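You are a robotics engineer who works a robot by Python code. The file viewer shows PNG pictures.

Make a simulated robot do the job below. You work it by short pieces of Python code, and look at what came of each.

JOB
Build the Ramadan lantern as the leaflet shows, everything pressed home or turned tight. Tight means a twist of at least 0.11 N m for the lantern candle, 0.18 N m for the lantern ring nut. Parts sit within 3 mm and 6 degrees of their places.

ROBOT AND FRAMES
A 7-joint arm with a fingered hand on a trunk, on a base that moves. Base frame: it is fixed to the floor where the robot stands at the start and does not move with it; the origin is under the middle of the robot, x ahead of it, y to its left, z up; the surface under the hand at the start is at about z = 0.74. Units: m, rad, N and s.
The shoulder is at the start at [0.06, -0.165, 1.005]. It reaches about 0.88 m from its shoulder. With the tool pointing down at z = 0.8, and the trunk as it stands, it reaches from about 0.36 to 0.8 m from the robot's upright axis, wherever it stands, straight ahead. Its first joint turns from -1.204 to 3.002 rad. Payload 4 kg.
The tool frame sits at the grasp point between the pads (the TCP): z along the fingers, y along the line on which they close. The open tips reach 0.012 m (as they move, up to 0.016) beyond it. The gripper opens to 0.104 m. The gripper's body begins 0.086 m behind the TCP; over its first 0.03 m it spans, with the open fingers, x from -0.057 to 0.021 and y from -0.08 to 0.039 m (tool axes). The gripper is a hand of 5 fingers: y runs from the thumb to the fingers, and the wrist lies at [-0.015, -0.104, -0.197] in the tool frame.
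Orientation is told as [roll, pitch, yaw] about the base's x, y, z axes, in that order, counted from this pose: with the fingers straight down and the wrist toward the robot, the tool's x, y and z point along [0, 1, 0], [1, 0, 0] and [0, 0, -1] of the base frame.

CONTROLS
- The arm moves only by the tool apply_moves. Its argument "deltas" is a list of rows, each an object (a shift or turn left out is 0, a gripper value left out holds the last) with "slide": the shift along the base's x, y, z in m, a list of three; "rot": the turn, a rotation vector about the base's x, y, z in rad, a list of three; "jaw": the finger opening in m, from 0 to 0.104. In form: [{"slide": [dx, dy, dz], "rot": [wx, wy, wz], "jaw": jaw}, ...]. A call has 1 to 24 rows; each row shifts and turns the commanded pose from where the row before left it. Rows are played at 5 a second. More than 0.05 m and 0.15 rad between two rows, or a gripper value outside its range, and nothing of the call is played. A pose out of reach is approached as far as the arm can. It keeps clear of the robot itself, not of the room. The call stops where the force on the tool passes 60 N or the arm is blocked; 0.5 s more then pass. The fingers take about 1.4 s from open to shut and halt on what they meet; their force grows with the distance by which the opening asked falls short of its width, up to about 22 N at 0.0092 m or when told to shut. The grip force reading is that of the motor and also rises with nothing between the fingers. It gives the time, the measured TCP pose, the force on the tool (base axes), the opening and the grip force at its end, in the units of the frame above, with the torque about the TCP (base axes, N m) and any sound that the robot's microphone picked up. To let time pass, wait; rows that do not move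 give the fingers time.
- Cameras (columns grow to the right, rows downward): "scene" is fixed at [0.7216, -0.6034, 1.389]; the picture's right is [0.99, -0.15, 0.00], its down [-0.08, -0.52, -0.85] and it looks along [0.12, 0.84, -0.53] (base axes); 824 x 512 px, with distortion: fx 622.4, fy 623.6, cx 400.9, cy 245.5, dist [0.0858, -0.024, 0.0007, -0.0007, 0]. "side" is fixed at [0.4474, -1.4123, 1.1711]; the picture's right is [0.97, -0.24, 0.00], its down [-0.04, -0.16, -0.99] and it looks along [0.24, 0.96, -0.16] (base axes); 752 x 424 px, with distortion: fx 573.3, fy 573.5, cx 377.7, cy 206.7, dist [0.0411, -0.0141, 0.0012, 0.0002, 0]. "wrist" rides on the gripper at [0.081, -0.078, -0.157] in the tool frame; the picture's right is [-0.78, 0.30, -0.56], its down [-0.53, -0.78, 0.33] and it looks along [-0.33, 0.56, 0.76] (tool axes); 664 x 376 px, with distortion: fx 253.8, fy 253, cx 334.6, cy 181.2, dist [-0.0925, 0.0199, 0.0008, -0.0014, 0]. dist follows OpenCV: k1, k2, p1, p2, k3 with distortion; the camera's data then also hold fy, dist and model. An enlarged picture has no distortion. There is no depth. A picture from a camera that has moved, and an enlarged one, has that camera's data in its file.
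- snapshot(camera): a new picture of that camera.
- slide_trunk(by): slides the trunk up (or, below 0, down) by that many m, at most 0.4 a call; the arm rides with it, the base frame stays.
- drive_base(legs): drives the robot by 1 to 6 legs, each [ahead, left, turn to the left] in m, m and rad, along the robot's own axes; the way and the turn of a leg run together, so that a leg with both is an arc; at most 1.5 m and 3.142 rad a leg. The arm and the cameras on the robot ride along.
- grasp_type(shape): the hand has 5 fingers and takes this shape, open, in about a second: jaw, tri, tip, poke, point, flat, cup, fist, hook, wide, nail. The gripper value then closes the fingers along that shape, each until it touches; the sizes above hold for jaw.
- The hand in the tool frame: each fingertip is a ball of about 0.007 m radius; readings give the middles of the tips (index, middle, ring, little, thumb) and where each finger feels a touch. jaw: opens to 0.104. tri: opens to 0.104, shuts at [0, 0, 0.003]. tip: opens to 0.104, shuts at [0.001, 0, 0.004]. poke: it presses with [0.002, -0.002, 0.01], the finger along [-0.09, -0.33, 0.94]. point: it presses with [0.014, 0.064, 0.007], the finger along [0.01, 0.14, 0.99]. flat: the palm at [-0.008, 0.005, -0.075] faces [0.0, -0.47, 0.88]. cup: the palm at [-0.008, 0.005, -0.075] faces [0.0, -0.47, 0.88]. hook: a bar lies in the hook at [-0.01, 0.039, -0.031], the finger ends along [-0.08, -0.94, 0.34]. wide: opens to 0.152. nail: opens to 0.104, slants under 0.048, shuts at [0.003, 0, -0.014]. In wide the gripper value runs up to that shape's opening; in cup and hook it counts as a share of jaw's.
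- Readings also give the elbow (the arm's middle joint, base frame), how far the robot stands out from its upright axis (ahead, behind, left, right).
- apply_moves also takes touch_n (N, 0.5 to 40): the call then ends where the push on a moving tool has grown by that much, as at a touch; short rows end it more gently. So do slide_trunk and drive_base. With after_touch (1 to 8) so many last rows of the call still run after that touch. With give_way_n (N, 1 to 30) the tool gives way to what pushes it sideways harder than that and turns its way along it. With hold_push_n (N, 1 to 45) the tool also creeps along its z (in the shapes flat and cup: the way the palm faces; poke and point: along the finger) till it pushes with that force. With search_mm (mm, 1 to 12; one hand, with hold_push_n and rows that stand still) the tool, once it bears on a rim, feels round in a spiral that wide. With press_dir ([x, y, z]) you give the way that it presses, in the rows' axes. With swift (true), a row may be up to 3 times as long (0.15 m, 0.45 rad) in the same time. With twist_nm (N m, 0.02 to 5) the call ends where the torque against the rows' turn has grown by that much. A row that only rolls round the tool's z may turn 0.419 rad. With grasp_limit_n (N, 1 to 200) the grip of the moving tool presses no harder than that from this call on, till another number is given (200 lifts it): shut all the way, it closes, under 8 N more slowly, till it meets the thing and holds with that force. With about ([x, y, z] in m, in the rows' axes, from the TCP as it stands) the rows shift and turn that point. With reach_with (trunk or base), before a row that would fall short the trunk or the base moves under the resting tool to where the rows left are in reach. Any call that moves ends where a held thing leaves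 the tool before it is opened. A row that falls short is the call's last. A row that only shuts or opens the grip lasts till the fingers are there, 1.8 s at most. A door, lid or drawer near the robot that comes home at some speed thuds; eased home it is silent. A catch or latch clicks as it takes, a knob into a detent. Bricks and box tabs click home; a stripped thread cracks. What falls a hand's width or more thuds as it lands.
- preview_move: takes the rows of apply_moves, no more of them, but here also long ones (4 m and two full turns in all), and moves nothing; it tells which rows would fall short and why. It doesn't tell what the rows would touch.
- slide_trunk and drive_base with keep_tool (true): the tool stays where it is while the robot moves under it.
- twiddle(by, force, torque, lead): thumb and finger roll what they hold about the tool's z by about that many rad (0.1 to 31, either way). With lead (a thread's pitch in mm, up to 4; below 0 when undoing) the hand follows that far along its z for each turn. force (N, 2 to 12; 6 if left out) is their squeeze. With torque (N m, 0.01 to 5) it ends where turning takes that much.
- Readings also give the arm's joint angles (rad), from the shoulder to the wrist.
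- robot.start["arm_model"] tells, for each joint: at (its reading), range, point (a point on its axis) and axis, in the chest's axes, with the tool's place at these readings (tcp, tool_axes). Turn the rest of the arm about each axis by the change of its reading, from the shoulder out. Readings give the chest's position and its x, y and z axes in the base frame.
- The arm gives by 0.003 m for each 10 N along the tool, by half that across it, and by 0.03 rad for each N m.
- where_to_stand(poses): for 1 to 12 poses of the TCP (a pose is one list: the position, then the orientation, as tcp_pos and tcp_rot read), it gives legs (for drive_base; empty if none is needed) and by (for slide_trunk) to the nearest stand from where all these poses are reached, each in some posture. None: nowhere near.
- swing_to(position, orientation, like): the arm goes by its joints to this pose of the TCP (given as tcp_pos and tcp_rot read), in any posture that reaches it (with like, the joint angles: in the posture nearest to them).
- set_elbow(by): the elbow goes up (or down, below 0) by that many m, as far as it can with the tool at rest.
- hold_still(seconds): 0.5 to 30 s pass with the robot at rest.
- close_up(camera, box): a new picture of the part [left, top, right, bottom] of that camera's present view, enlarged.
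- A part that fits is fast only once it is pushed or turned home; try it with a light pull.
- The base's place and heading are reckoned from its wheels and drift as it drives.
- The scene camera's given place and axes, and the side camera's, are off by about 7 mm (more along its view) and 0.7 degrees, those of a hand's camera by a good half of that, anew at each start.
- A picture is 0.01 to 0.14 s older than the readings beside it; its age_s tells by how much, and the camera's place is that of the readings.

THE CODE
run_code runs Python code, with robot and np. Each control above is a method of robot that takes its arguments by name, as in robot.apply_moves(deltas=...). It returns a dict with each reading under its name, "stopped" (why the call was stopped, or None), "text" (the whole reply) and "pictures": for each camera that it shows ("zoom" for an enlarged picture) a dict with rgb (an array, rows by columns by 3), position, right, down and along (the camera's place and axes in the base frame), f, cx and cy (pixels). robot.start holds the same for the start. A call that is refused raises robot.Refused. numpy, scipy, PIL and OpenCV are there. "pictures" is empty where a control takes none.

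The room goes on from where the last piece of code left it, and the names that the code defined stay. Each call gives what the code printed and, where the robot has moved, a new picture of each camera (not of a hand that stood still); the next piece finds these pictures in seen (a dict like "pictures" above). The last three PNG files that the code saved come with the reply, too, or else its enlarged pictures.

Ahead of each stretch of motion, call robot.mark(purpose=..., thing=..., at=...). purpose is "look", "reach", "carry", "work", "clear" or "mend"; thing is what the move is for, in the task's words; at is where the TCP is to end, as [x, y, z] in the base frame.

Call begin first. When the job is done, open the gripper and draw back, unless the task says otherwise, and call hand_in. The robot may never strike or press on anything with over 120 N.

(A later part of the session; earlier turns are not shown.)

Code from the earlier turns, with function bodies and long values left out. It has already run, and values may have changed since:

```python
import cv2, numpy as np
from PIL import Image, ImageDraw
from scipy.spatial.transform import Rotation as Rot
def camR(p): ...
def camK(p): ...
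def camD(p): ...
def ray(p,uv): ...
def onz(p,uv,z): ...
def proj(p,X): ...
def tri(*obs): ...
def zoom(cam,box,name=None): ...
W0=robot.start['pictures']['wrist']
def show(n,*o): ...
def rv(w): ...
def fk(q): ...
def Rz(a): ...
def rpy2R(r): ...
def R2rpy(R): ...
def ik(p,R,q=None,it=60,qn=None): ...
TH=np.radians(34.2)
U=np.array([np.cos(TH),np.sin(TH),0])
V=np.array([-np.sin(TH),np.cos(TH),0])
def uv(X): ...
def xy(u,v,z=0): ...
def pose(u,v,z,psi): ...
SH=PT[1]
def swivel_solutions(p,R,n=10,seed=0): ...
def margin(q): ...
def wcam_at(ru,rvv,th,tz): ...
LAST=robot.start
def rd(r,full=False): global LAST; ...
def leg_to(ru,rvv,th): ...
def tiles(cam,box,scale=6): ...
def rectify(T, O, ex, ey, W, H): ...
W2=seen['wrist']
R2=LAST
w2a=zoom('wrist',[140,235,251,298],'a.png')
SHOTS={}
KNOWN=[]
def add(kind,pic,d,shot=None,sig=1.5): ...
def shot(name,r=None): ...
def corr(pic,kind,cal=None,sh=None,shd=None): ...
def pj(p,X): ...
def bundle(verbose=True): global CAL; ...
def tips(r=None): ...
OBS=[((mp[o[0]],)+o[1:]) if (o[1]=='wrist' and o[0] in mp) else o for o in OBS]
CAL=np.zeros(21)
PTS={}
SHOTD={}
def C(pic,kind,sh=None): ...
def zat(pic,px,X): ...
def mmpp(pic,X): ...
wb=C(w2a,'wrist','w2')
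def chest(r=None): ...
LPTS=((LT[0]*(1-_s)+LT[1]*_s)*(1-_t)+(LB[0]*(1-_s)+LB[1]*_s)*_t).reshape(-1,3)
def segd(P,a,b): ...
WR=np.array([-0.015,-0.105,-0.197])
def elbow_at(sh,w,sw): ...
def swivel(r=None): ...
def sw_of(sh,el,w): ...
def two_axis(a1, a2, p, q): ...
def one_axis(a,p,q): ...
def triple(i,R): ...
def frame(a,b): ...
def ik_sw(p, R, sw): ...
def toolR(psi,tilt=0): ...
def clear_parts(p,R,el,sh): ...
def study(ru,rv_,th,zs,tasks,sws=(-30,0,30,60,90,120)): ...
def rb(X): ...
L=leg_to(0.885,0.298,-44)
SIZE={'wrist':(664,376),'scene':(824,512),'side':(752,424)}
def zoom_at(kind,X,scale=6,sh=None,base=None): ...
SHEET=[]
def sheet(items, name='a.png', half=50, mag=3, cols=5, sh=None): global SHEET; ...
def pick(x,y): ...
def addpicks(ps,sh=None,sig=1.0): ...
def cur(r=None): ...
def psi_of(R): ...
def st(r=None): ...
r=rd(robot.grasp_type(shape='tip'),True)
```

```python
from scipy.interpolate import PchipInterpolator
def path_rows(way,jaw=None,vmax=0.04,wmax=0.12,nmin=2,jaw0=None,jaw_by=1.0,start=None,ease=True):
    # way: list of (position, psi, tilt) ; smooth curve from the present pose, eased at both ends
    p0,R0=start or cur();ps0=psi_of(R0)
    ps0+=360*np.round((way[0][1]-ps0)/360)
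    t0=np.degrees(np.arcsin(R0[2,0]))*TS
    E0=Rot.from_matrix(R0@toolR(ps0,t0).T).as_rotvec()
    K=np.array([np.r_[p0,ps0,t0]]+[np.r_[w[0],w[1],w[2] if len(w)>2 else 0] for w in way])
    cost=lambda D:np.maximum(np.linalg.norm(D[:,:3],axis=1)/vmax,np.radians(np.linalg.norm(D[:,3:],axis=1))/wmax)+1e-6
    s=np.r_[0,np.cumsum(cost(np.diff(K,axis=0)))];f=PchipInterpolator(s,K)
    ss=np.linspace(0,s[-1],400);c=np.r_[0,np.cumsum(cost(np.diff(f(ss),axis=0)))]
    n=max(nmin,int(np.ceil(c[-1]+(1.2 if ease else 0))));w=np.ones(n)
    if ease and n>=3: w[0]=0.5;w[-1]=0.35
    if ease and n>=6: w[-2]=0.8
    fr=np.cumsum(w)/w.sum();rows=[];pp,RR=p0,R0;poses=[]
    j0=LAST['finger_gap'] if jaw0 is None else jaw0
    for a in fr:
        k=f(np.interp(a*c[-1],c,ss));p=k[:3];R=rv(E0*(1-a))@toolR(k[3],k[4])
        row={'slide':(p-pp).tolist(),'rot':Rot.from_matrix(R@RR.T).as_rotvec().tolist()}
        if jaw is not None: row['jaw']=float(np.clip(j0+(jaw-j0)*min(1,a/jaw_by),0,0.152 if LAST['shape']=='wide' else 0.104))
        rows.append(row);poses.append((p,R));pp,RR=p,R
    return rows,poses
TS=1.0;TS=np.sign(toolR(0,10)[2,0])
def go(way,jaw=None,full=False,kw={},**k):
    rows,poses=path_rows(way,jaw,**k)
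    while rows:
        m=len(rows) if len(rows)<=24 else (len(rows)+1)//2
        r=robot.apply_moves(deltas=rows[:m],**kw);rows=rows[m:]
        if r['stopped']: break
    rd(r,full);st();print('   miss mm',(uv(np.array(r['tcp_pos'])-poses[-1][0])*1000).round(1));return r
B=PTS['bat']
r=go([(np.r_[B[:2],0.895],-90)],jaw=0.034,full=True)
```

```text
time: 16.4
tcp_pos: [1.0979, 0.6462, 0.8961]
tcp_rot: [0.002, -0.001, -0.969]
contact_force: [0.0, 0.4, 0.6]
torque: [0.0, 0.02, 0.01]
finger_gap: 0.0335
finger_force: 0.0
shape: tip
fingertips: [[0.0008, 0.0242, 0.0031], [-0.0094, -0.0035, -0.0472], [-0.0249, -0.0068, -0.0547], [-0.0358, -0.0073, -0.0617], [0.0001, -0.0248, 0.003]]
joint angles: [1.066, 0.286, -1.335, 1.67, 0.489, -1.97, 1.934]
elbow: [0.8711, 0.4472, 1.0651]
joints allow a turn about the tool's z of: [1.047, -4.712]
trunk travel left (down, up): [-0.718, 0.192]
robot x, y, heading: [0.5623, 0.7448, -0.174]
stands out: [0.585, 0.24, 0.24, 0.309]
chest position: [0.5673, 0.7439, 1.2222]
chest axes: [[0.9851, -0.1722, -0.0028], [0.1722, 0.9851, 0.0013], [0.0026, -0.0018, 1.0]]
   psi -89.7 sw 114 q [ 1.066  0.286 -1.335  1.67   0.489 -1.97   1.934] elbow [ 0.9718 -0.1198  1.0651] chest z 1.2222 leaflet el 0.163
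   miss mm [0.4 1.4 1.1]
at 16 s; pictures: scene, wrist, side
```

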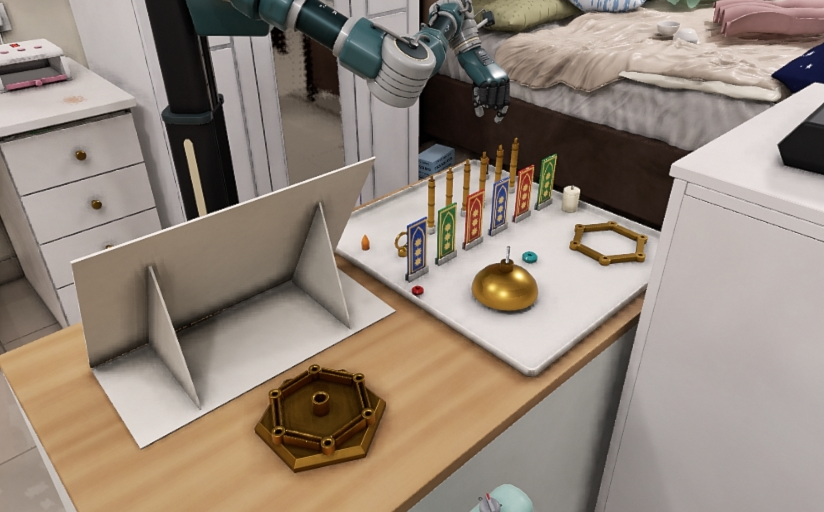

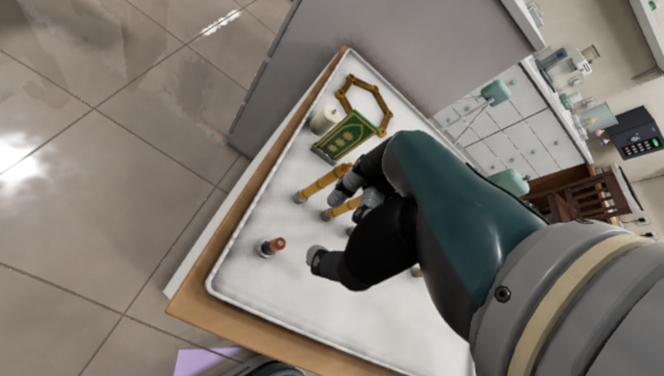

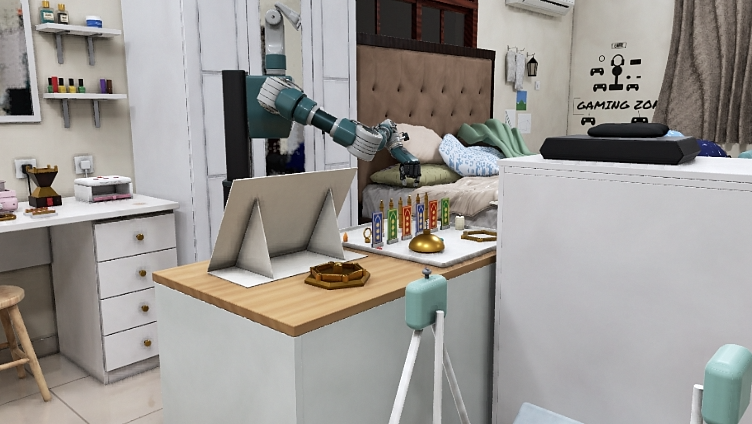

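```python
shot('w4');T=tips()
sheet([(n,'wrist',PTS[n]) for n in ['bat','cpin','Hb','Hc','Hd','He']]+[('index','wrist',T[0]),('thumb','wrist',T[4]),('index','scene',T[0]),('index','side',T[0])],half=75,mag=2)
```

```text
at 16 s; pictures: a.png
```

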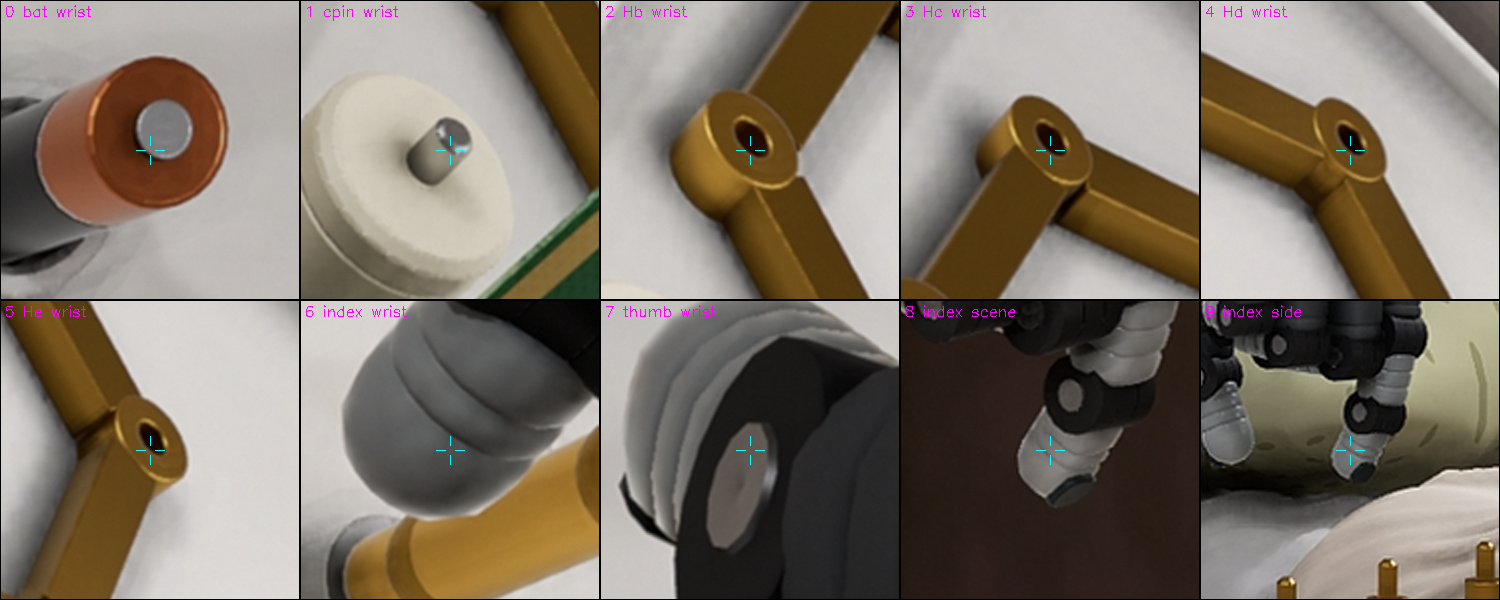

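```python
def circ(ps):
    P=np.array(ps,float);A=np.c_[2*P,np.ones(len(P))];s=np.linalg.lstsq(A,(P**2).sum(1),rcond=None)[0];return s[:2],np.sqrt(s[2]+s[:2]@s[:2])
def known(x,y,X,s):
    lab,kind,z,px=pick(x,y);KNOWN.append((kind,{k:v for k,v in z.items() if k!='rgb'},px,np.array(X),s))
c,rr=circ([(366,358),(348,385),(342,415),(347,450),(365,485),(395,509),(430,519),(465,518)]);print(c,rr)
addpicks([(164,129),(454,135),(752,139),(1049,137),(1350,137),(152,438)],'w4')
known(c[0],c[1],T[0],0.0005);known(1052,463,T[0],0.001);known(1354,461,T[0],0.001)
bundle()
```

```text
[441.1234 421.3187] 99.01966545515549
cost 9.28656753775955 odo [ 0.0071  0.0064 -0.019 ] 
scene [ 0.0002  0.0031  0.0035  0.0085  0.0058 -0.0104] 
side [-0.     -0.0012  0.0023  0.0017 -0.0016 -0.0043] 
wrist [ 0.0023  0.0015 -0.0039 -0.0037 -0.0012 -0.0032]
  known side [0.0006 0.0005]
  known wrist [-0.      0.0001]
  known scene [0.0002 0.0001]
  known side [-0.0006 -0.0008]
Ha [ 1.2196 -0.3655  0.7591] [1.3 1.5 1.2]
Hb [ 1.2732 -0.403   0.7591] [1.3 1.6 1.2]
Hc [ 1.2679 -0.4685  0.7591] [1.5 1.8 1.2]
Hd [ 1.2083 -0.4964  0.7591] [1.8 2.  1.2]
He [ 1.1544 -0.4586  0.7591] [1.7 1.9 1.2]
Hf [ 1.1601 -0.393   0.7591] [1.5 1.7 1.2]
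K0 [ 0.6334 -0.3896  0.773 ] [3.2 4.1 1.9]
K1 [ 0.6003 -0.3329  0.773 ] [3.2 4.2 1.9]
K2 [ 0.5347 -0.333   0.773 ] [3.4 4.4 1.9]
K3 [ 0.5018 -0.39    0.773 ] [3.7 4.5 1.9]
K4 [ 0.5362 -0.4452  0.773 ] [3.7 4.4 1.9]
K5 [ 0.6005 -0.4467  0.773 ] [3.5 4.2 1.9]
KC [ 0.5675 -0.3901  0.7831] [3.5 4.4 2. ]
P1 [ 1.0105 -0.1643  0.873 ] [1.3 2.1 0.7]
P2 [ 1.0601 -0.165   0.873 ] [1.1 1.4 0.7]
P3 [ 1.1105 -0.1655  0.8729] [0.9 1.2 0.7]
P4 [ 1.1602 -0.1666  0.873 ] [0.8 1.  0.7]
P5 [ 1.2092 -0.1678  0.873 ] [0.7 0.9 0.7]
P6 [ 1.2589 -0.1687  0.8729] [0.6 0.9 0.7]
bat [ 1.2706 -0.0838  0.7985] [0.6 1.  1.9]
cpin [ 1.2806 -0.3021  0.8021] [0.9 1.2 1. ]
flame [ 0.8807 -0.1175  0.7792] [1.8 3.7 1.8]
rod [ 0.9544 -0.3906  0.8419] [2.3 3.5 1.6]
at 16 s; pictures: none, as the robot has not moved
```

```python
B=PTS['bat'];PIN=np.array([0.0005,-0.0003,0.003])
def tcp_for(X,psi,tilt=0,off=None): return np.array(X)-toolR(psi,tilt)@(PIN if off is None else off)
robot.mark(purpose='reach',thing='battery',at=list(tcp_for(np.r_[B[:2],0.787],-90)))
r=go([(tcp_for(np.r_[B[:2],0.787],-90),-90)],vmax=0.03)
shot('w5');T=tips()
sheet([('bat','wrist',B),('bat','scene',B),('index','scene',T[0]),('index','wrist',T[0])],half=150,mag=1.0 and 1,cols=4)
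```

```text
t 17.7 uvz [ 1.2674 -0.0834  0.7874] rpy [0.0, 0.002, -0.978] F [0.2, 0.1, -0.5] T [-0.06, 0.01, 0.0] gap 0.0335 0.0 stop: None
   psi -90.2 sw 113 q [ 0.927  0.265 -1.428  1.496  0.368 -1.761  1.984] elbow [ 0.9566 -0.0991  1.0242] chest z 1.2221 leaflet el 0.149
   miss mm [-2.7  0.7 -2.6]
at 18 s; pictures: scene, wrist, side, a.png
```

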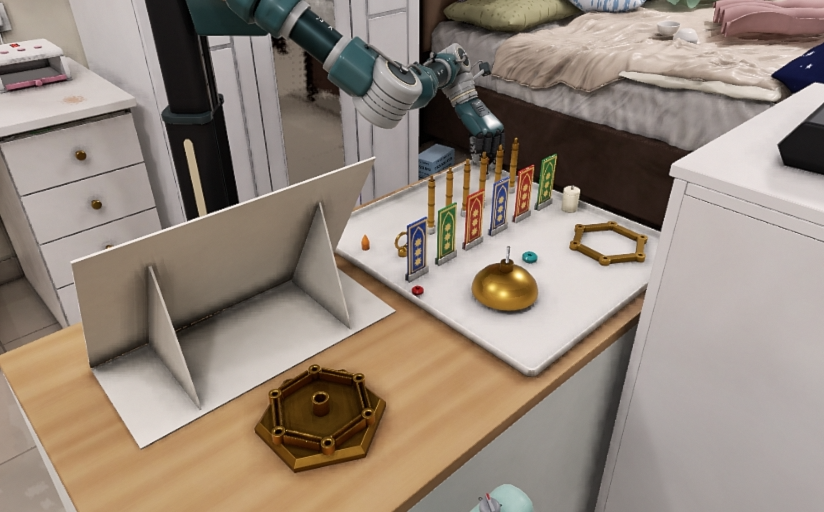

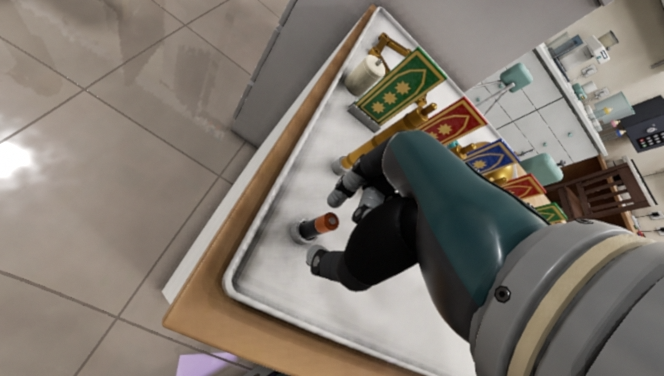

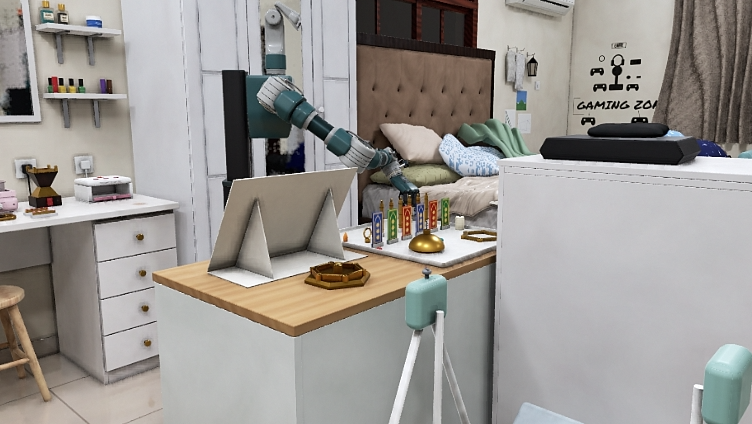

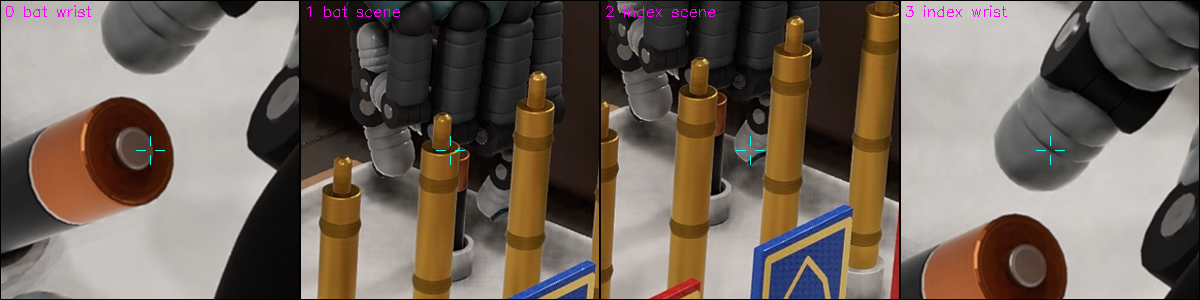

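```python
r=robot.snapshot(camera='wrist');print(r['text']);print(r.keys())
print(LAST['text'])
z=SHEET[0][2];print(z['position'],seen['wrist']['position'])
p,R=cur();print(R.T@(z['position']-p),(R.T@camR(z).T).T)
for nm,pic,rr in[('w2',W2,R2),('start',W0,robot.start)]:
    p,R=cur(rr);print(R.T@(pic['position']-p),(R.T@camR(pic).T).T.ravel())
```

```text
taken
dict_keys(['stopped', 'text', 'taken', 'pictures'])
time: 17.7
tcp_pos: [1.0951, 0.6434, 0.7874]
tcp_rot: [0.0, 0.002, -0.978]
contact_force: [0.2, 0.1, -0.5]
torque: [-0.06, 0.01, 0.0]
finger_gap: 0.0335
finger_force: 0.0
shape: tip
fingertips: [[0.0008, 0.0242, 0.0031], [-0.0094, -0.0035, -0.0472], [-0.0249, -0.0068, -0.0547], [-0.0358, -0.0073, -0.0617], [0.0001, -0.0248, 0.003]]
joint angles: [0.927, 0.265, -1.428, 1.496, 0.368, -1.761, 1.984]
elbow: [0.8469, 0.4557, 1.0242]
joints allow a turn about the tool's z of: [1.396, -1.745]
trunk travel left (down, up): [-0.718, 0.192]
robot x, y, heading: [0.5623, 0.7448, -0.174]
stands out: [0.583, 0.24, 0.24, 0.303]
chest position: [0.5661, 0.7434, 1.2221]
chest axes: [[0.9851, -0.1722, -0.0027], [0.1722, 0.9851, 0.0012], [0.0025, -0.0016, 1.0]]
[1.1198 0.7535 0.9448] [1.1198 0.7535 0.9448]
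[ 0.082  -0.0778 -0.1572] [[-0.7762  0.2957 -0.5568]
 [-0.5347 -0.7768  0.3327]
 [-0.3342  0.5559  0.7612]]
[ 0.0803 -0.0785 -0.1571] [-0.7762  0.2995 -0.5549 -0.5365 -0.7758  0.332  -0.331   0.5555  0.7628]
[ 0.0808 -0.0791 -0.1556] [-0.7757  0.2964 -0.557  -0.5355 -0.7762  0.3329 -0.3337  0.5566  0.7609]
at 18 s; pictures: none, as the robot has not moved
```

```python
CAMLOG=[(W2,R2),(W0,robot.start),(seen['wrist'],LAST)]
CAMLOG=[({k:v for k,v in a.items() if k!='rgb'},cur(b)) for a,b in CAMLOG]
CT=np.array([0.081,-0.0784,-0.1567]);a_,_,b_=np.linalg.svd(np.mean([camR(a)@b[1] for a,b in CAMLOG],0));CM=a_@b_
def tool_from_cam(pic):
    a,_,b=np.linalg.svd(camR(pic));R=(a@b).T@CM;return np.array(pic['position'])-R@CT,R
KNOWN=[k for k in KNOWN if k[0]!='wrist'];k4=[o for o in OBS if o[2]=='w4'][0][3]
sheet([('bat','wrist',B),('index','wrist',T[0])],half=100,mag=3,cols=2)
print(uv(tool_from_cam(seen['wrist'])[0]),uv(tool_from_cam(k4)[0]),uv(SHOTS['w4'][0]))
```

```text
[ 1.2682 -0.0839  0.788 ] [ 1.2705 -0.0831  0.8964] [ 1.2713 -0.0827  0.8961]
at 18 s; pictures: a.png
```

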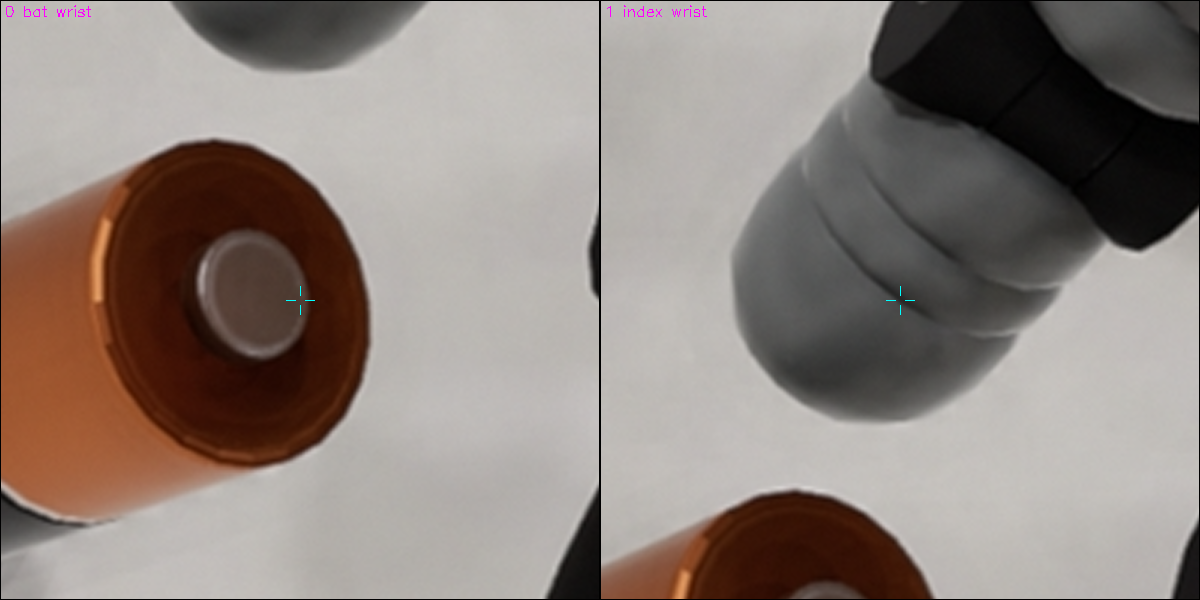

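```python
c,rr=circ([(750,213),(733,260),(738,310),(765,365),(810,405),(870,422),(925,415)]);print(c,rr)
pc,Rc=tool_from_cam(SHEET[1][2])
known(c[0],c[1],pc+Rc@np.array(LAST['fingertips'][0]),0.0003)
addpicks([(254,293)],'w5')
bundle(False);print(CAL[15:],SHOTD,uv(PTS['bat']))
lab,kind,z,px=pick(254,293)
for zz in(0.796,0.7975,0.799): print(zz,Rc.T@(onz(C(z,'wrist'),px,zz)-pc))
```

```text
[879.2687 276.9206] 145.32583741089724
[ 0.0033  0.0017 -0.0047 -0.0045 -0.0008 -0.0035] {'w2': array([ 0.0001,  0.0001, -0.    ,  0.0003, -0.0006,  0.0007]), 'w3': array([-0.    , -0.0001,  0.    , -0.0007, -0.0001,  0.0006]), 'w4': array([ 0.0003,  0.0004, -0.0002,  0.0004, -0.0003, -0.0014]), 'w5': array([-0.0005, -0.0003,  0.0002,  0.    , -0.0001, -0.    ])} [ 1.2702 -0.0842  0.7969]
0.796 [ 0.0023  0.0006 -0.008 ]
0.7975 [ 0.003  -0.0002 -0.0095]
0.799 [ 0.0038 -0.001  -0.011 ]
at 18 s; pictures: none, as the robot has not moved
```

```python
def logcam(r=None):
    r=r or LAST;w=r['pictures'].get('wrist') or robot.snapshot(camera='wrist')['pictures']['wrist']
    CAMLOG.append(({k:v for k,v in w.items() if k!='rgb'},cur(r)));return w
d=Rc@np.array([0.0024,0.0003,-0.0015])
r=rd(robot.apply_moves(deltas=[{'slide':d.tolist(),'jaw':0.026},{'jaw':0.022},{'jaw':0.0}],grasp_limit_n=15),True)
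w=logcam();print(uv(tool_from_cam(w)[0]))
sheet([('bat','wrist',PTS['bat']-[0,0,0.008])],half=180,mag=2,cols=1)
```

```text
time: 19.4
tcp_pos: [1.099, 0.6439, 0.7916]
tcp_rot: [0.002, 0.002, -0.978]
contact_force: [-0.7, 0.0, 0.0]
mean force: [0.03, 0.02, 0.1]
torque: [-0.05, 0.01, 0.02]
finger_gap: 0.0164
finger_force: 14.9
shape: tip
fingertips: [[0.0012, 0.0094, 0.0032], [-0.0077, -0.0037, -0.0541], [-0.025, -0.0067, -0.0618], [-0.0367, -0.0063, -0.0678], [0.0, -0.0129, 0.0024]]
touch: [[0.0006, 0.0055, 0.0021], -, -, -, [-0.0006, -0.0071, 0.0024]]
joint angles: [0.932, 0.258, -1.422, 1.485, 0.37, -1.763, 1.979]
elbow: [0.8489, 0.4594, 1.0275]
joints allow a turn about the tool's z of: [1.396, -1.745]
trunk travel left (down, up): [-0.718, 0.192]
robot x, y, heading: [0.5623, 0.7448, -0.174]
stands out: [0.587, 0.24, 0.24, 0.301]
chest position: [0.566, 0.7432, 1.2221]
chest axes: [[0.9851, -0.1722, -0.0027], [0.1722, 0.9851, 0.0013], [0.0024, -0.0017, 1.0]]
[ 1.2712 -0.0837  0.7903]
at 19 s; pictures: scene, wrist, side, a.png
```

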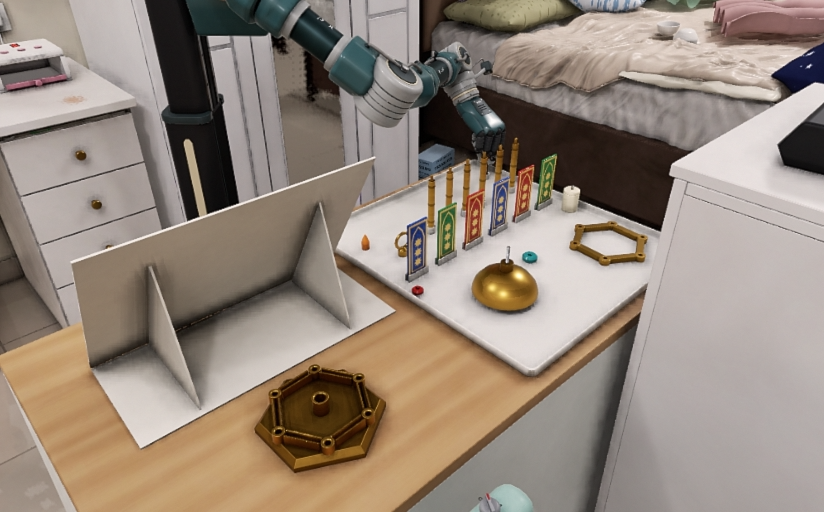

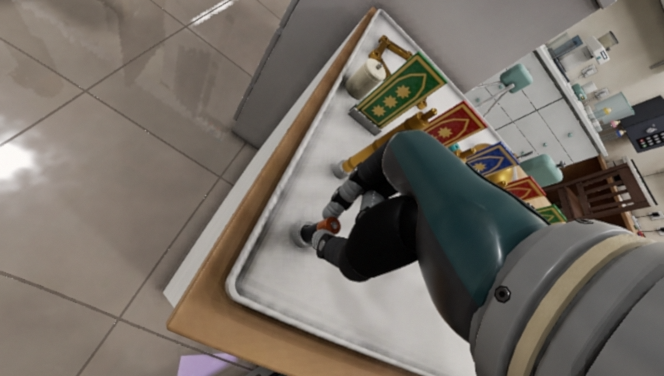

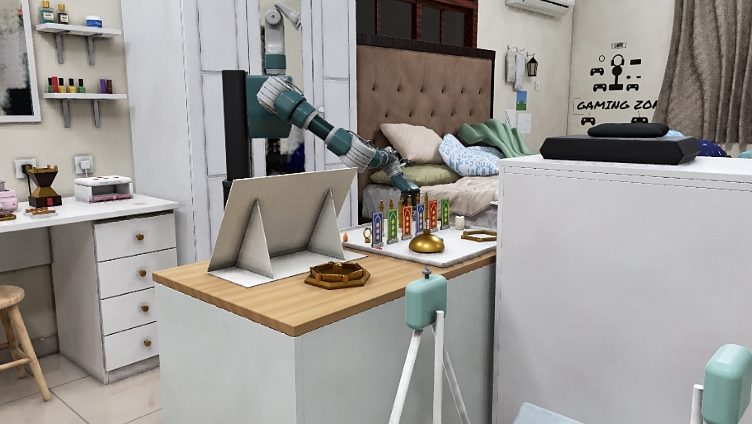

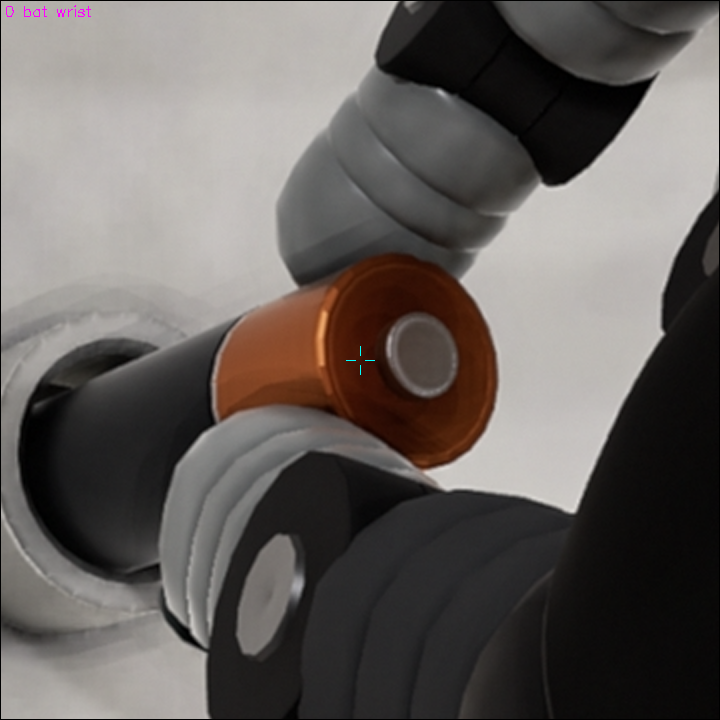

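```python
def track(q,poses,sub=4,kn=0.0):
    # least-change tracking of poses given in chest axes
    q=q.copy();Q=[];p0,R0=fk(q)[:2]
    for p,R in poses:
        w=Rot.from_matrix(R@R0.T).as_rotvec()
        for a in np.arange(1,sub+1)/sub: q,e=ik(p0+(p-p0)*a,rv(w*a)@R0,q,it=8)
        Q.append(q.copy());p0,R0=p,R
    return np.array(Q)
qa=np.array([1.501,0.363,-0.925,1.534,0.873,-1.819,0.857]);qb=np.array([1.066,0.286,-1.335,1.67,0.489,-1.97,1.934]);qc=np.array([0.927,0.265,-1.428,1.496,0.368,-1.761,1.984])
print(track(qa,[fk(qb)[:2]],40)[-1],qb);print(track(qb,[fk(qc)[:2]],20)[-1],qc)
Cp,Cr=chest()
def to_chest(P,R): return Cr.T@(P-Cp),Cr.T@R
def sols(P,R,sw): return [q for q in ik_sw(*to_chest(P,R),np.radians(sw)) if margin(q)>0]
def evalq(q,hang=0.0):
    p,R,pts,_=fk(q);P=Cp+Cr@p;R=Cr@R;el=Cp+Cr@pts[3];sh=Cp+Cr@SH;c=clear_parts(P,R,el,sh)
    c['tool']=segd(LPTS,P+R@[-0.017,0,-0.1],P+R@[-0.017,0,-0.03])-0.055;c['held']=segd(LPTS,P,P+R@[0,0,hang+1e-3])-0.025
    k=min(c,key=c.get);return P,R,el,k,c[k],np.degrees(sw_of(sh,el,P+R@WR))
def report(Q,hang=0.0):
    for q in Q:
        P,R,el,k,c,sw=evalq(q,hang);print(uv(P).round(3),'low %.3f'%(P+R@[0,0,hang])[2],'psi %4.0f lean %2.0f'%(psi_of(R),np.degrees(np.arccos(-R[2,2]))),'sw %3.0f'%sw,'el',uv(el).round(2),k,'%.3f'%c,q.round(2))
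KC=PTS['KC']
for sw in(20,30,40,50,60,70):
    for q in sols(np.r_[KC[:2],0.87],toolR(-180),sw):
        if q[5]<0:
            print('sw',sw);report([q,track(q,[to_chest(np.r_[KC[:2],0.798],toolR(-180))],20)[-1]])
```

```text
[ 0.9775  0.2605 -1.2253  1.67    0.3708 -2.0071  1.8404] [ 1.066  0.286 -1.335  1.67   0.489 -1.97   1.934]
[ 0.9332  0.2658 -1.4364  1.496   0.3756 -1.7587  1.99  ] [ 0.927  0.265 -1.428  1.496  0.368 -1.761  1.984]
sw 20
code37:21: RuntimeWarning: invalid value encountered in arccos
  P,R,el,k,c,sw=evalq(q,hang);print(uv(P).round(3),'low %.3f'%(P+R@[0,0,hang])[2],'psi %4.0f lean %2.0f'%(psi_of(R),np.degrees(np.arccos(-R[2,2]))),'sw %3.0f'%sw,'el',uv(el).round(2),k,'%.3f'%c,q.round(2))
[ 0.566 -0.392  0.87 ] low 0.870 psi -180 lean nan sw  20 el [ 0.67 -0.16  1.3 ] tool 0.086 [-0.77  1.98 -0.4   1.26  1.77 -0.94  2.22]
[ 0.588 -0.413  0.815] low 0.815 psi -180 lean  4 sw  23 el [ 0.67 -0.17  1.25] fore 0.076 [-1.15  1.92 -0.02  1.12  1.74 -0.89  2.26]
sw 30
[ 0.566 -0.392  0.87 ] low 0.870 psi -180 lean nan sw  30 el [ 0.64 -0.15  1.29] tool 0.086 [-0.67  1.89 -0.36  1.26  1.62 -1.04  2.24]
[ 0.589 -0.413  0.815] low 0.815 psi -180 lean  4 sw  26 el [ 0.67 -0.17  1.25] fore 0.075 [-1.15  1.89  0.03  1.12  1.69 -0.92  2.27]
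sw 40
[ 0.566 -0.392  0.87 ] low 0.870 psi -180 lean nan sw  40 el [ 0.62 -0.14  1.27] tool 0.086 [-0.55  1.8  -0.34  1.26  1.48 -1.15  2.24]
[ 0.589 -0.414  0.816] low 0.816 psi -180 lean  5 sw  28 el [ 0.66 -0.16  1.25] fore 0.075 [-1.15  1.88  0.05  1.12  1.66 -0.93  2.27]
sw 50
[ 0.566 -0.392  0.87 ] low 0.870 psi -180 lean nan sw  50 el [ 0.6  -0.12  1.25] tool 0.086 [-0.35  1.7  -0.39  1.26  1.35 -1.25  2.22]
[ 0.566 -0.392  0.798] low 0.798 psi -180 lean  0 sw  76 el [ 0.59 -0.1   1.14] fore 0.019 [-0.14  1.35 -0.27  1.11  0.94 -1.4   2.13]
sw 60
[ 0.566 -0.392  0.87 ] low 0.870 psi -180 lean nan sw  60 el [ 0.58 -0.11  1.23] tool 0.086 [ 0.33  1.62 -0.92  1.26  1.22 -1.35  2.19]
[ 0.566 -0.392  0.798] low 0.798 psi -180 lean  0 sw  61 el [ 0.6  -0.12  1.17] fore 0.033 [ 0.31  1.46 -0.94  1.11  1.14 -1.28  2.2 ]
sw 70
[ 0.566 -0.392  0.87 ] low 0.870 psi  180 lean nan sw  70 el [ 0.57 -0.1   1.2 ] fore 0.079 [-1.01  1.49  0.57  1.26  1.09 -1.45  2.15]
[ 0.589 -0.414  0.816] low 0.816 psi -180 lean  5 sw  28 el [ 0.66 -0.16  1.25] fore 0.075 [-1.15  1.87  0.06  1.12  1.65 -0.94  2.27]
at 19 s; pictures: none, as the robot has not moved
```

```python
import warnings;warnings.filterwarnings('ignore')
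Cp0=Cp.copy()
for zs in(1.28,1.31,1.34):
    Cp=np.r_[Cp0[:2],zs]
    for psi in(-170,-185):
        print('zs',zs,'psi',psi,'candle d',np.linalg.norm(np.r_[PTS['cpin'][:2],0.785]+toolR(-55)@WR-Cp-Cr@SH).round(3))
        for sw in(35,50,65,80,100):
            for q in sols(np.r_[KC[:2],0.798],toolR(psi),sw):
                if q[5]<0: report([q])
Cp=Cp0.copy()
```

```text
zs 1.28 psi -170 candle d 0.615
[ 0.566 -0.392  0.798] low 0.798 psi -170 lean nan sw  35 el [ 0.64 -0.15  1.24] fore 0.045 [ 1.22  1.35 -2.27  1.04  1.34 -0.91  2.23]
[ 0.566 -0.392  0.798] low 0.798 psi -170 lean nan sw  50 el [ 0.62 -0.13  1.22] fore 0.037 [ 0.59  1.39 -1.43  1.04  1.15 -1.04  2.18]
[ 0.566 -0.392  0.798] low 0.798 psi -170 lean nan sw  65 el [ 0.6  -0.11  1.19] fore 0.027 [ 0.07  1.33 -0.68  1.04  0.96 -1.15  2.1 ]
[ 0.566 -0.392  0.798] low 0.798 psi -170 lean nan sw  80 el [ 0.6  -0.09  1.15] fore 0.015 [-0.13  1.21 -0.27  1.04  0.76 -1.25  2.01]
[ 0.566 -0.392  0.798] low 0.798 psi -170 lean nan sw 100 el [ 0.6  -0.07  1.11] fore -0.002 [-0.16  1.05  0.07  1.04  0.5  -1.36  1.86]
zs 1.28 psi -185 candle d 0.615
[ 0.566 -0.392  0.798] low 0.798 psi  175 lean nan sw  35 el [ 0.66 -0.16  1.22] fore 0.057 [ 1.13  1.28 -2.18  0.88  1.55 -1.04  2.26]
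[ 0.566 -0.392  0.798] low 0.798 psi  175 lean nan sw  50 el [ 0.64 -0.14  1.2 ] fore 0.049 [ 0.75  1.31 -1.58  0.88  1.32 -1.15  2.25]
[ 0.566 -0.392  0.798] low 0.798 psi  175 lean nan sw  65 el [ 0.63 -0.13  1.18] fore 0.039 [ 0.37  1.28 -0.97  0.88  1.1  -1.26  2.2 ]
[ 0.566 -0.392  0.798] low 0.798 psi  175 lean nan sw  80 el [ 0.62 -0.11  1.15] fore 0.027 [ 0.15  1.2  -0.52  0.88  0.88 -1.36  2.14]
[ 0.566 -0.392  0.798] low 0.798 psi  175 lean nan sw 100 el [ 0.63 -0.09  1.11] fore 0.009 [ 0.04  1.06 -0.11  0.88  0.58 -1.46  2.02]
zs 1.31 psi -170 candle d 0.63
[ 0.566 -0.392  0.798] low 0.798 psi -170 lean nan sw  35 el [ 0.65 -0.15  1.24] fore 0.045 [ 0.95  1.29 -2.02  0.93  1.34 -0.88  2.21]
[ 0.566 -0.392  0.798] low 0.798 psi -170 lean nan sw  50 el [ 0.63 -0.13  1.22] fore 0.038 [ 0.52  1.31 -1.37  0.93  1.14 -1.    2.16]
[ 0.566 -0.392  0.798] low 0.798 psi -170 lean nan sw  65 el [ 0.62 -0.11  1.19] fore 0.029 [ 0.17  1.25 -0.8   0.93  0.94 -1.1   2.09]
[ 0.566 -0.392  0.798] low 0.798 psi -170 lean nan sw  80 el [ 0.61 -0.09  1.17] fore 0.019 [-0.01  1.16 -0.4   0.93  0.75 -1.19  2.  ]
[ 0.566 -0.392  0.798] low 0.798 psi -170 lean nan sw 100 el [ 0.62 -0.07  1.13] fore 0.004 [-0.08  1.01 -0.02  0.93  0.48 -1.29  1.86]
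zs 1.31 psi -185 candle d 0.63
[ 0.566 -0.392  0.798] low 0.798 psi  175 lean nan sw  35 el [ 0.67 -0.16  1.22] fore 0.056 [ 0.92  1.2  -1.99  0.75  1.55 -1.02  2.23]
[ 0.566 -0.392  0.798] low 0.798 psi  175 lean nan sw  50 el [ 0.66 -0.14  1.2 ] fore 0.049 [ 0.66  1.22 -1.51  0.75  1.32 -1.12  2.21]
[ 0.566 -0.392  0.798] low 0.798 psi  175 lean nan sw  65 el [ 0.64 -0.13  1.18] fore 0.041 [ 0.41  1.19 -1.03  0.75  1.09 -1.21  2.17]
[ 0.566 -0.392  0.798] low 0.798 psi  175 lean nan sw  80 el [ 0.64 -0.11  1.16] fore 0.031 [ 0.24  1.13 -0.63  0.75  0.87 -1.29  2.12]
[ 0.566 -0.392  0.798] low 0.798 psi  175 lean nan sw 100 el [ 0.65 -0.1   1.13] fore 0.017 [ 0.14  1.02 -0.21  0.75  0.57 -1.38  2.01]
zs 1.34 psi -170 candle d 0.646
[ 0.566 -0.392  0.798] low 0.798 psi -170 lean nan sw  35 el [ 0.66 -0.15  1.24] fore 0.044 [ 0.77  1.21 -1.86  0.8   1.36 -0.86  2.17]
[ 0.566 -0.392  0.798] low 0.798 psi -170 lean nan sw  50 el [ 0.65 -0.13  1.22] fore 0.038 [ 0.49  1.21 -1.36  0.8   1.14 -0.96  2.13]
[ 0.566 -0.392  0.798] low 0.798 psi -170 lean nan sw  65 el [ 0.63 -0.11  1.2 ] fore 0.031 [ 0.25  1.17 -0.89  0.8   0.94 -1.05  2.07]
[ 0.566 -0.392  0.798] low 0.798 psi -170 lean nan sw  80 el [ 0.63 -0.1   1.18] fore 0.022 [ 0.1   1.09 -0.51  0.8   0.73 -1.12  1.99]
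[ 0.566 -0.392  0.798] low 0.798 psi -170 lean nan sw 100 el [ 0.64 -0.08  1.15] fore 0.010 [ 0.02  0.97 -0.12  0.8   0.46 -1.2   1.86]
zs 1.34 psi -185 candle d 0.646
[ 0.566 -0.392  0.798] low 0.798 psi  175 lean nan sw  35 el [ 0.69 -0.15  1.21] fore 0.053 [ 0.77  1.1  -1.86  0.57  1.58 -1.    2.16]
[ 0.566 -0.392  0.798] low 0.798 psi  175 lean nan sw  50 el [ 0.68 -0.14  1.2 ] fore 0.048 [ 0.61  1.11 -1.47  0.57  1.34 -1.07  2.15]
[ 0.566 -0.392  0.798] low 0.798 psi  175 lean nan sw  65 el [ 0.67 -0.13  1.19] fore 0.042 [ 0.46  1.09 -1.08  0.57  1.1  -1.14  2.12]
[ 0.566 -0.392  0.798] low 0.798 psi  175 lean nan sw  80 el [ 0.67 -0.12  1.17] fore 0.035 [ 0.35  1.04 -0.73  0.57  0.87 -1.21  2.07]
[ 0.566 -0.392  0.798] low 0.798 psi  175 lean nan sw 100 el [ 0.67 -0.11  1.15] fore 0.025 [ 0.26  0.96 -0.32  0.57  0.56 -1.27  1.99]
at 19 s; pictures: none, as the robot has not moved
```

```python
def evalq2(q): return evalq(q)
def simrows(q,way,start,hang=0.045,every=2,**k):
    rows,poses=path_rows(way,start=start,**k);Q=track(q,[to_chest(*p) for p in poses]);report(list(Q[::every])+[Q[-1]],hang);return Q
qn=np.array(LAST['joint angles']);p,R=cur();Cp=Cp0+[0,0,0.09];p1=p+[0,0,0.09]
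way=[(p1+[0,0,0.06],-90),(xy(1.12,-0.30,0.965),-110),(xy(0.80,-0.42,0.95),-155),(np.r_[KC[:2],0.86],-180)]
Q=simrows(qn,way,(p1,R))
print('swing')
q1=track(qn,[to_chest(p1+[0,0,0.07],R)],10)[-1]
q2=[q for q in sols(np.r_[KC[:2],0.87],toolR(-180),50) if q[5]<0][0]
report([q1+(q2-q1)*a for a in np.linspace(0,1,11)],0.045)
report(track(q2,[to_chest(np.r_[KC[:2],0.798],toolR(-180))],20))
```

```text
[ 1.271 -0.085  0.901] low 0.856 psi  -90 lean  0 sw 113 el [ 0.96 -0.1   1.12] el 0.187 [ 0.96  0.27 -1.4   1.52  0.39 -1.8   1.96]
[ 1.251 -0.114  0.953] low 0.908 psi  -92 lean  0 sw 113 el [ 0.94 -0.13  1.14] el 0.173 [ 1.02  0.36 -1.34  1.64  0.46 -1.89  1.93]
[ 1.206 -0.179  0.961] low 0.916 psi  -98 lean  0 sw 110 el [ 0.89 -0.15  1.16] el 0.141 [ 1.01  0.52 -1.28  1.67  0.49 -1.86  1.91]
[ 1.161 -0.243  0.964] low 0.919 psi -104 lean  0 sw 107 el [ 0.85 -0.17  1.17] el 0.128 [ 1.01  0.66 -1.23  1.65  0.53 -1.8   1.88]
[ 1.114 -0.307  0.965] low 0.920 psi -111 lean  0 sw 105 el [ 0.82 -0.17  1.18] el 0.128 [ 1.01  0.76 -1.19  1.57  0.56 -1.74  1.86]
[ 1.053 -0.356  0.964] low 0.919 psi -121 lean  0 sw 102 el [ 0.78 -0.18  1.19] el 0.133 [ 0.98  0.86 -1.15  1.5   0.6  -1.72  1.88]
[ 0.981 -0.386  0.961] low 0.916 psi -131 lean  0 sw  99 el [ 0.74 -0.17  1.2 ] el 0.142 [ 0.94  0.98 -1.1   1.48  0.64 -1.71  1.94]
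[ 0.904 -0.406  0.957] low 0.912 psi -141 lean  0 sw  95 el [ 0.71 -0.17  1.21] tool 0.117 [ 0.88  1.1  -1.07  1.45  0.71 -1.69  2.01]
[ 0.826 -0.417  0.952] low 0.907 psi -152 lean  0 sw  90 el [ 0.67 -0.16  1.23] tool 0.097 [ 0.81  1.21 -1.04  1.41  0.79 -1.64  2.07]
[ 0.749 -0.422  0.94 ] low 0.895 psi -161 lean  0 sw  83 el [ 0.64 -0.15  1.24] tool 0.101 [ 0.73  1.31 -1.03  1.33  0.87 -1.57  2.13]
[ 0.675 -0.417  0.914] low 0.869 psi -169 lean  0 sw  75 el [ 0.62 -0.14  1.25] tool 0.100 [ 0.62  1.38 -1.06  1.24  0.97 -1.45  2.17]
[ 0.605 -0.403  0.88 ] low 0.835 psi -176 lean  0 sw  65 el [ 0.61 -0.13  1.25] tool 0.092 [ 0.51  1.4  -1.1   1.12  1.08 -1.31  2.2 ]
[ 0.566 -0.392  0.86 ] low 0.815 psi -180 lean  0 sw  59 el [ 0.61 -0.13  1.25] wrist 0.084 [ 0.44  1.4  -1.12  1.04  1.15 -1.22  2.21]
[ 0.566 -0.392  0.86 ] low 0.815 psi -180 lean  0 sw  59 el [ 0.61 -0.13  1.25] wrist 0.084 [ 0.44  1.4  -1.12  1.04  1.15 -1.22  2.21]
swing
[ 1.271 -0.085  0.952] low 0.907 psi  -90 lean  0 sw 114 el [ 0.96 -0.11  1.14] el 0.192 [ 1.02  0.28 -1.36  1.61  0.45 -1.9   1.94]
[ 1.227 -0.137  0.914] low 0.869 psi  -97 lean  4 sw 108 el [ 0.93 -0.13  1.15] el 0.163 [ 1.01  0.4  -1.4   1.55  0.53 -1.82  1.97]
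[ 1.174 -0.186  0.882] low 0.837 psi -104 lean  7 sw 102 el [ 0.9  -0.15  1.15] el 0.141 [ 1.01  0.51 -1.44  1.5   0.61 -1.75  2.  ]
[ 1.113 -0.231  0.856] low 0.811 psi -112 lean 10 sw  96 el [ 0.86 -0.16  1.16] el 0.126 [ 1.01  0.63 -1.49  1.44  0.7  -1.68  2.03]
[ 1.046 -0.272  0.836] low 0.792 psi -121 lean 12 sw  89 el [ 0.82 -0.17  1.17] el 0.123 [ 1.01  0.74 -1.53  1.39  0.78 -1.6   2.06]
[ 0.974 -0.308  0.824] low 0.780 psi -130 lean 13 sw  82 el [ 0.79 -0.18  1.19] fore 0.114 [ 1.    0.86 -1.58  1.34  0.86 -1.53  2.09]
[ 0.897 -0.338  0.819] low 0.775 psi -140 lean 12 sw  75 el [ 0.75 -0.18  1.2 ] fore 0.087 [ 1.    0.98 -1.62  1.28  0.94 -1.46  2.12]
[ 0.817 -0.362  0.821] low 0.777 psi -150 lean 11 sw  68 el [ 0.71 -0.17  1.22] fore 0.065 [ 1.    1.09 -1.66  1.23  1.03 -1.38  2.15]
[ 0.735 -0.379  0.83 ] low 0.786 psi -160 lean  8 sw  61 el [ 0.68 -0.16  1.23] wrist 0.057 [ 1.    1.21 -1.71  1.17  1.11 -1.31  2.18]
[ 0.651 -0.389  0.846] low 0.802 psi -170 lean  5 sw  55 el [ 0.65 -0.15  1.25] wrist 0.071 [ 0.99  1.32 -1.75  1.12  1.19 -1.24  2.21]
[ 0.566 -0.392  0.87 ] low 0.825 psi -180 lean nan sw  50 el [ 0.62 -0.14  1.27] tool 0.086 [ 0.99  1.44 -1.8   1.06  1.28 -1.16  2.24]
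[ 0.566 -0.392  0.798] low 0.798 psi -180 lean  0 sw  40 el [ 0.66 -0.15  1.22] fore 0.051 [ 0.83  1.24 -1.83  0.81  1.41 -1.    2.22]
at 19 s; pictures: none, as the robot has not moved
```

```python
robot.mark(purpose='carry',thing='battery',at=[float(KC[0]),float(KC[1]),0.80])
r=rd(robot.slide_trunk(by=0.09));Cp,Cr=chest();p1,R=cur()
assert r['finger_gap']>0.01 and not r['stopped']
way=[(p1+[0,0,0.06],-90),(xy(1.12,-0.30,0.965),-110),(xy(0.80,-0.42,0.95),-155),(np.r_[KC[:2],0.855],-180)]
r=go(way,vmax=0.045,wmax=0.13,full=True);w=logcam()
```

```text
t 21.0 uvz [ 1.2712 -0.0847  0.8789] rpy [0.0, 0.002, -0.978] F [0.3, 0.1, 0.1] T [0.03, 0.04, 0.01] gap 0.0143 14.6 stop: None
time: 25.8
tcp_pos: [0.6897, -0.0044, 0.8525]
tcp_rot: [-0.009, -0.004, -2.545]
contact_force: [-0.1, -0.2, -0.4]
torque: [0.02, 0.01, 0.01]
finger_gap: 0.0146
finger_force: 15.2
shape: tip
fingertips: [[0.0003, 0.0105, 0.0029], [-0.0083, -0.0022, -0.0577], [-0.0256, -0.0038, -0.0643], [-0.0368, -0.0049, -0.0701], [0.0016, -0.0115, 0.0018]]
touch: [[0.0007, 0.0059, 0.0033], -, -, -, [-0.0002, -0.0075, 0.003]]
joint angles: [0.398, 1.395, -1.073, 1.047, 1.131, -1.236, 2.227]
elbow: [0.5766, 0.2376, 1.2489]
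joints allow a turn about the tool's z of: [0.698, -1.396]
trunk travel left (down, up): [-0.808, 0.102]
robot x, y, heading: [0.5623, 0.7448, -0.174]
stands out: [0.369, 0.24, 0.24, 0.76]
chest position: [0.5643, 0.7397, 1.3133]
chest axes: [[0.9851, -0.1722, -0.001], [0.1722, 0.985, 0.0049], [0.0002, -0.005, 1.0]]
   psi 180.0 sw 58 q [ 0.398  1.395 -1.073  1.047  1.131 -1.236  2.227] elbow [ 0.6104 -0.1276  1.2489] chest z 1.3133 leaflet fore 0.083
   miss mm [ 2.   0.3 -2.5]
at 26 s; pictures: scene, wrist, side
```

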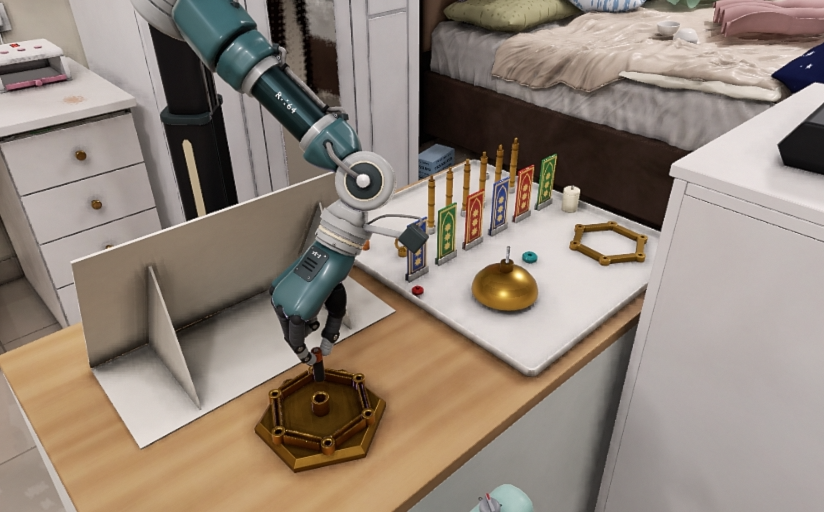

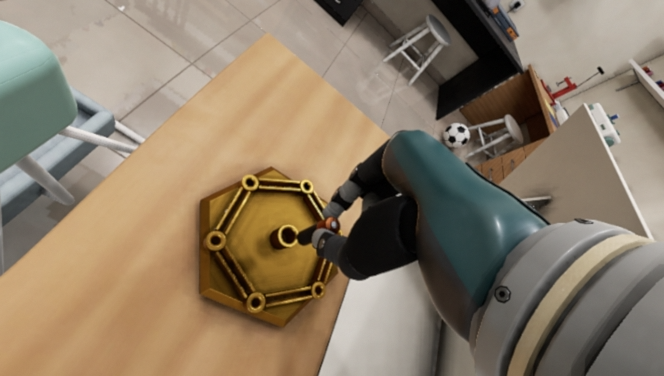

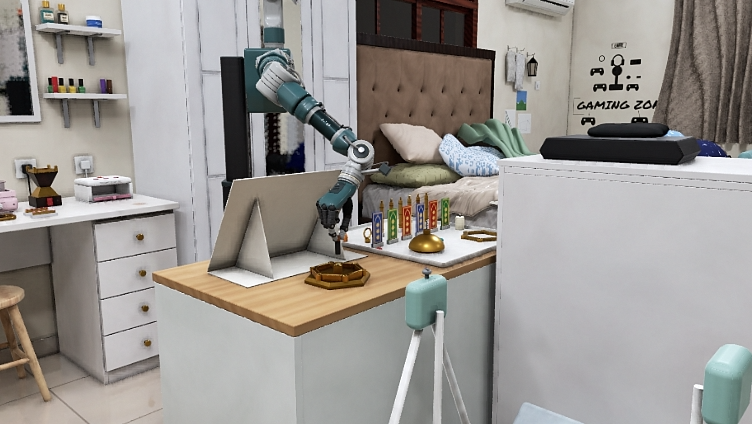

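```python
shot('w6');pc,Rc=tool_from_cam(w);T=pc+np.array(LAST['fingertips'])@Rc.T
sheet([(n,'wrist',PTS[n]) for n in ['KC','K0','K1','K3','K4','K5']],half=80,mag=2,cols=3,name='a.png')
SH1=list(SHEET)
zs_=zoom_at('scene',pc-[0,0,0.02]);zd_=zoom_at('side',pc-[0,0,0.02]);Image.fromarray(zs_['rgb']).save('b.png');Image.fromarray(zd_['rgb']).save('c.png')
print(pj(C(zs_,'scene'),T[0]),pj(C(zs_,'scene'),T[4]),pj(C(zd_,'side'),T[0]),pj(C(zd_,'side'),T[4]))
```

```text
[366.5569 226.1013] [454.2548 175.2526] [362.0449 177.1534] [400.4219 166.5107]
at 26 s; pictures: a.png, b.png, c.png
```

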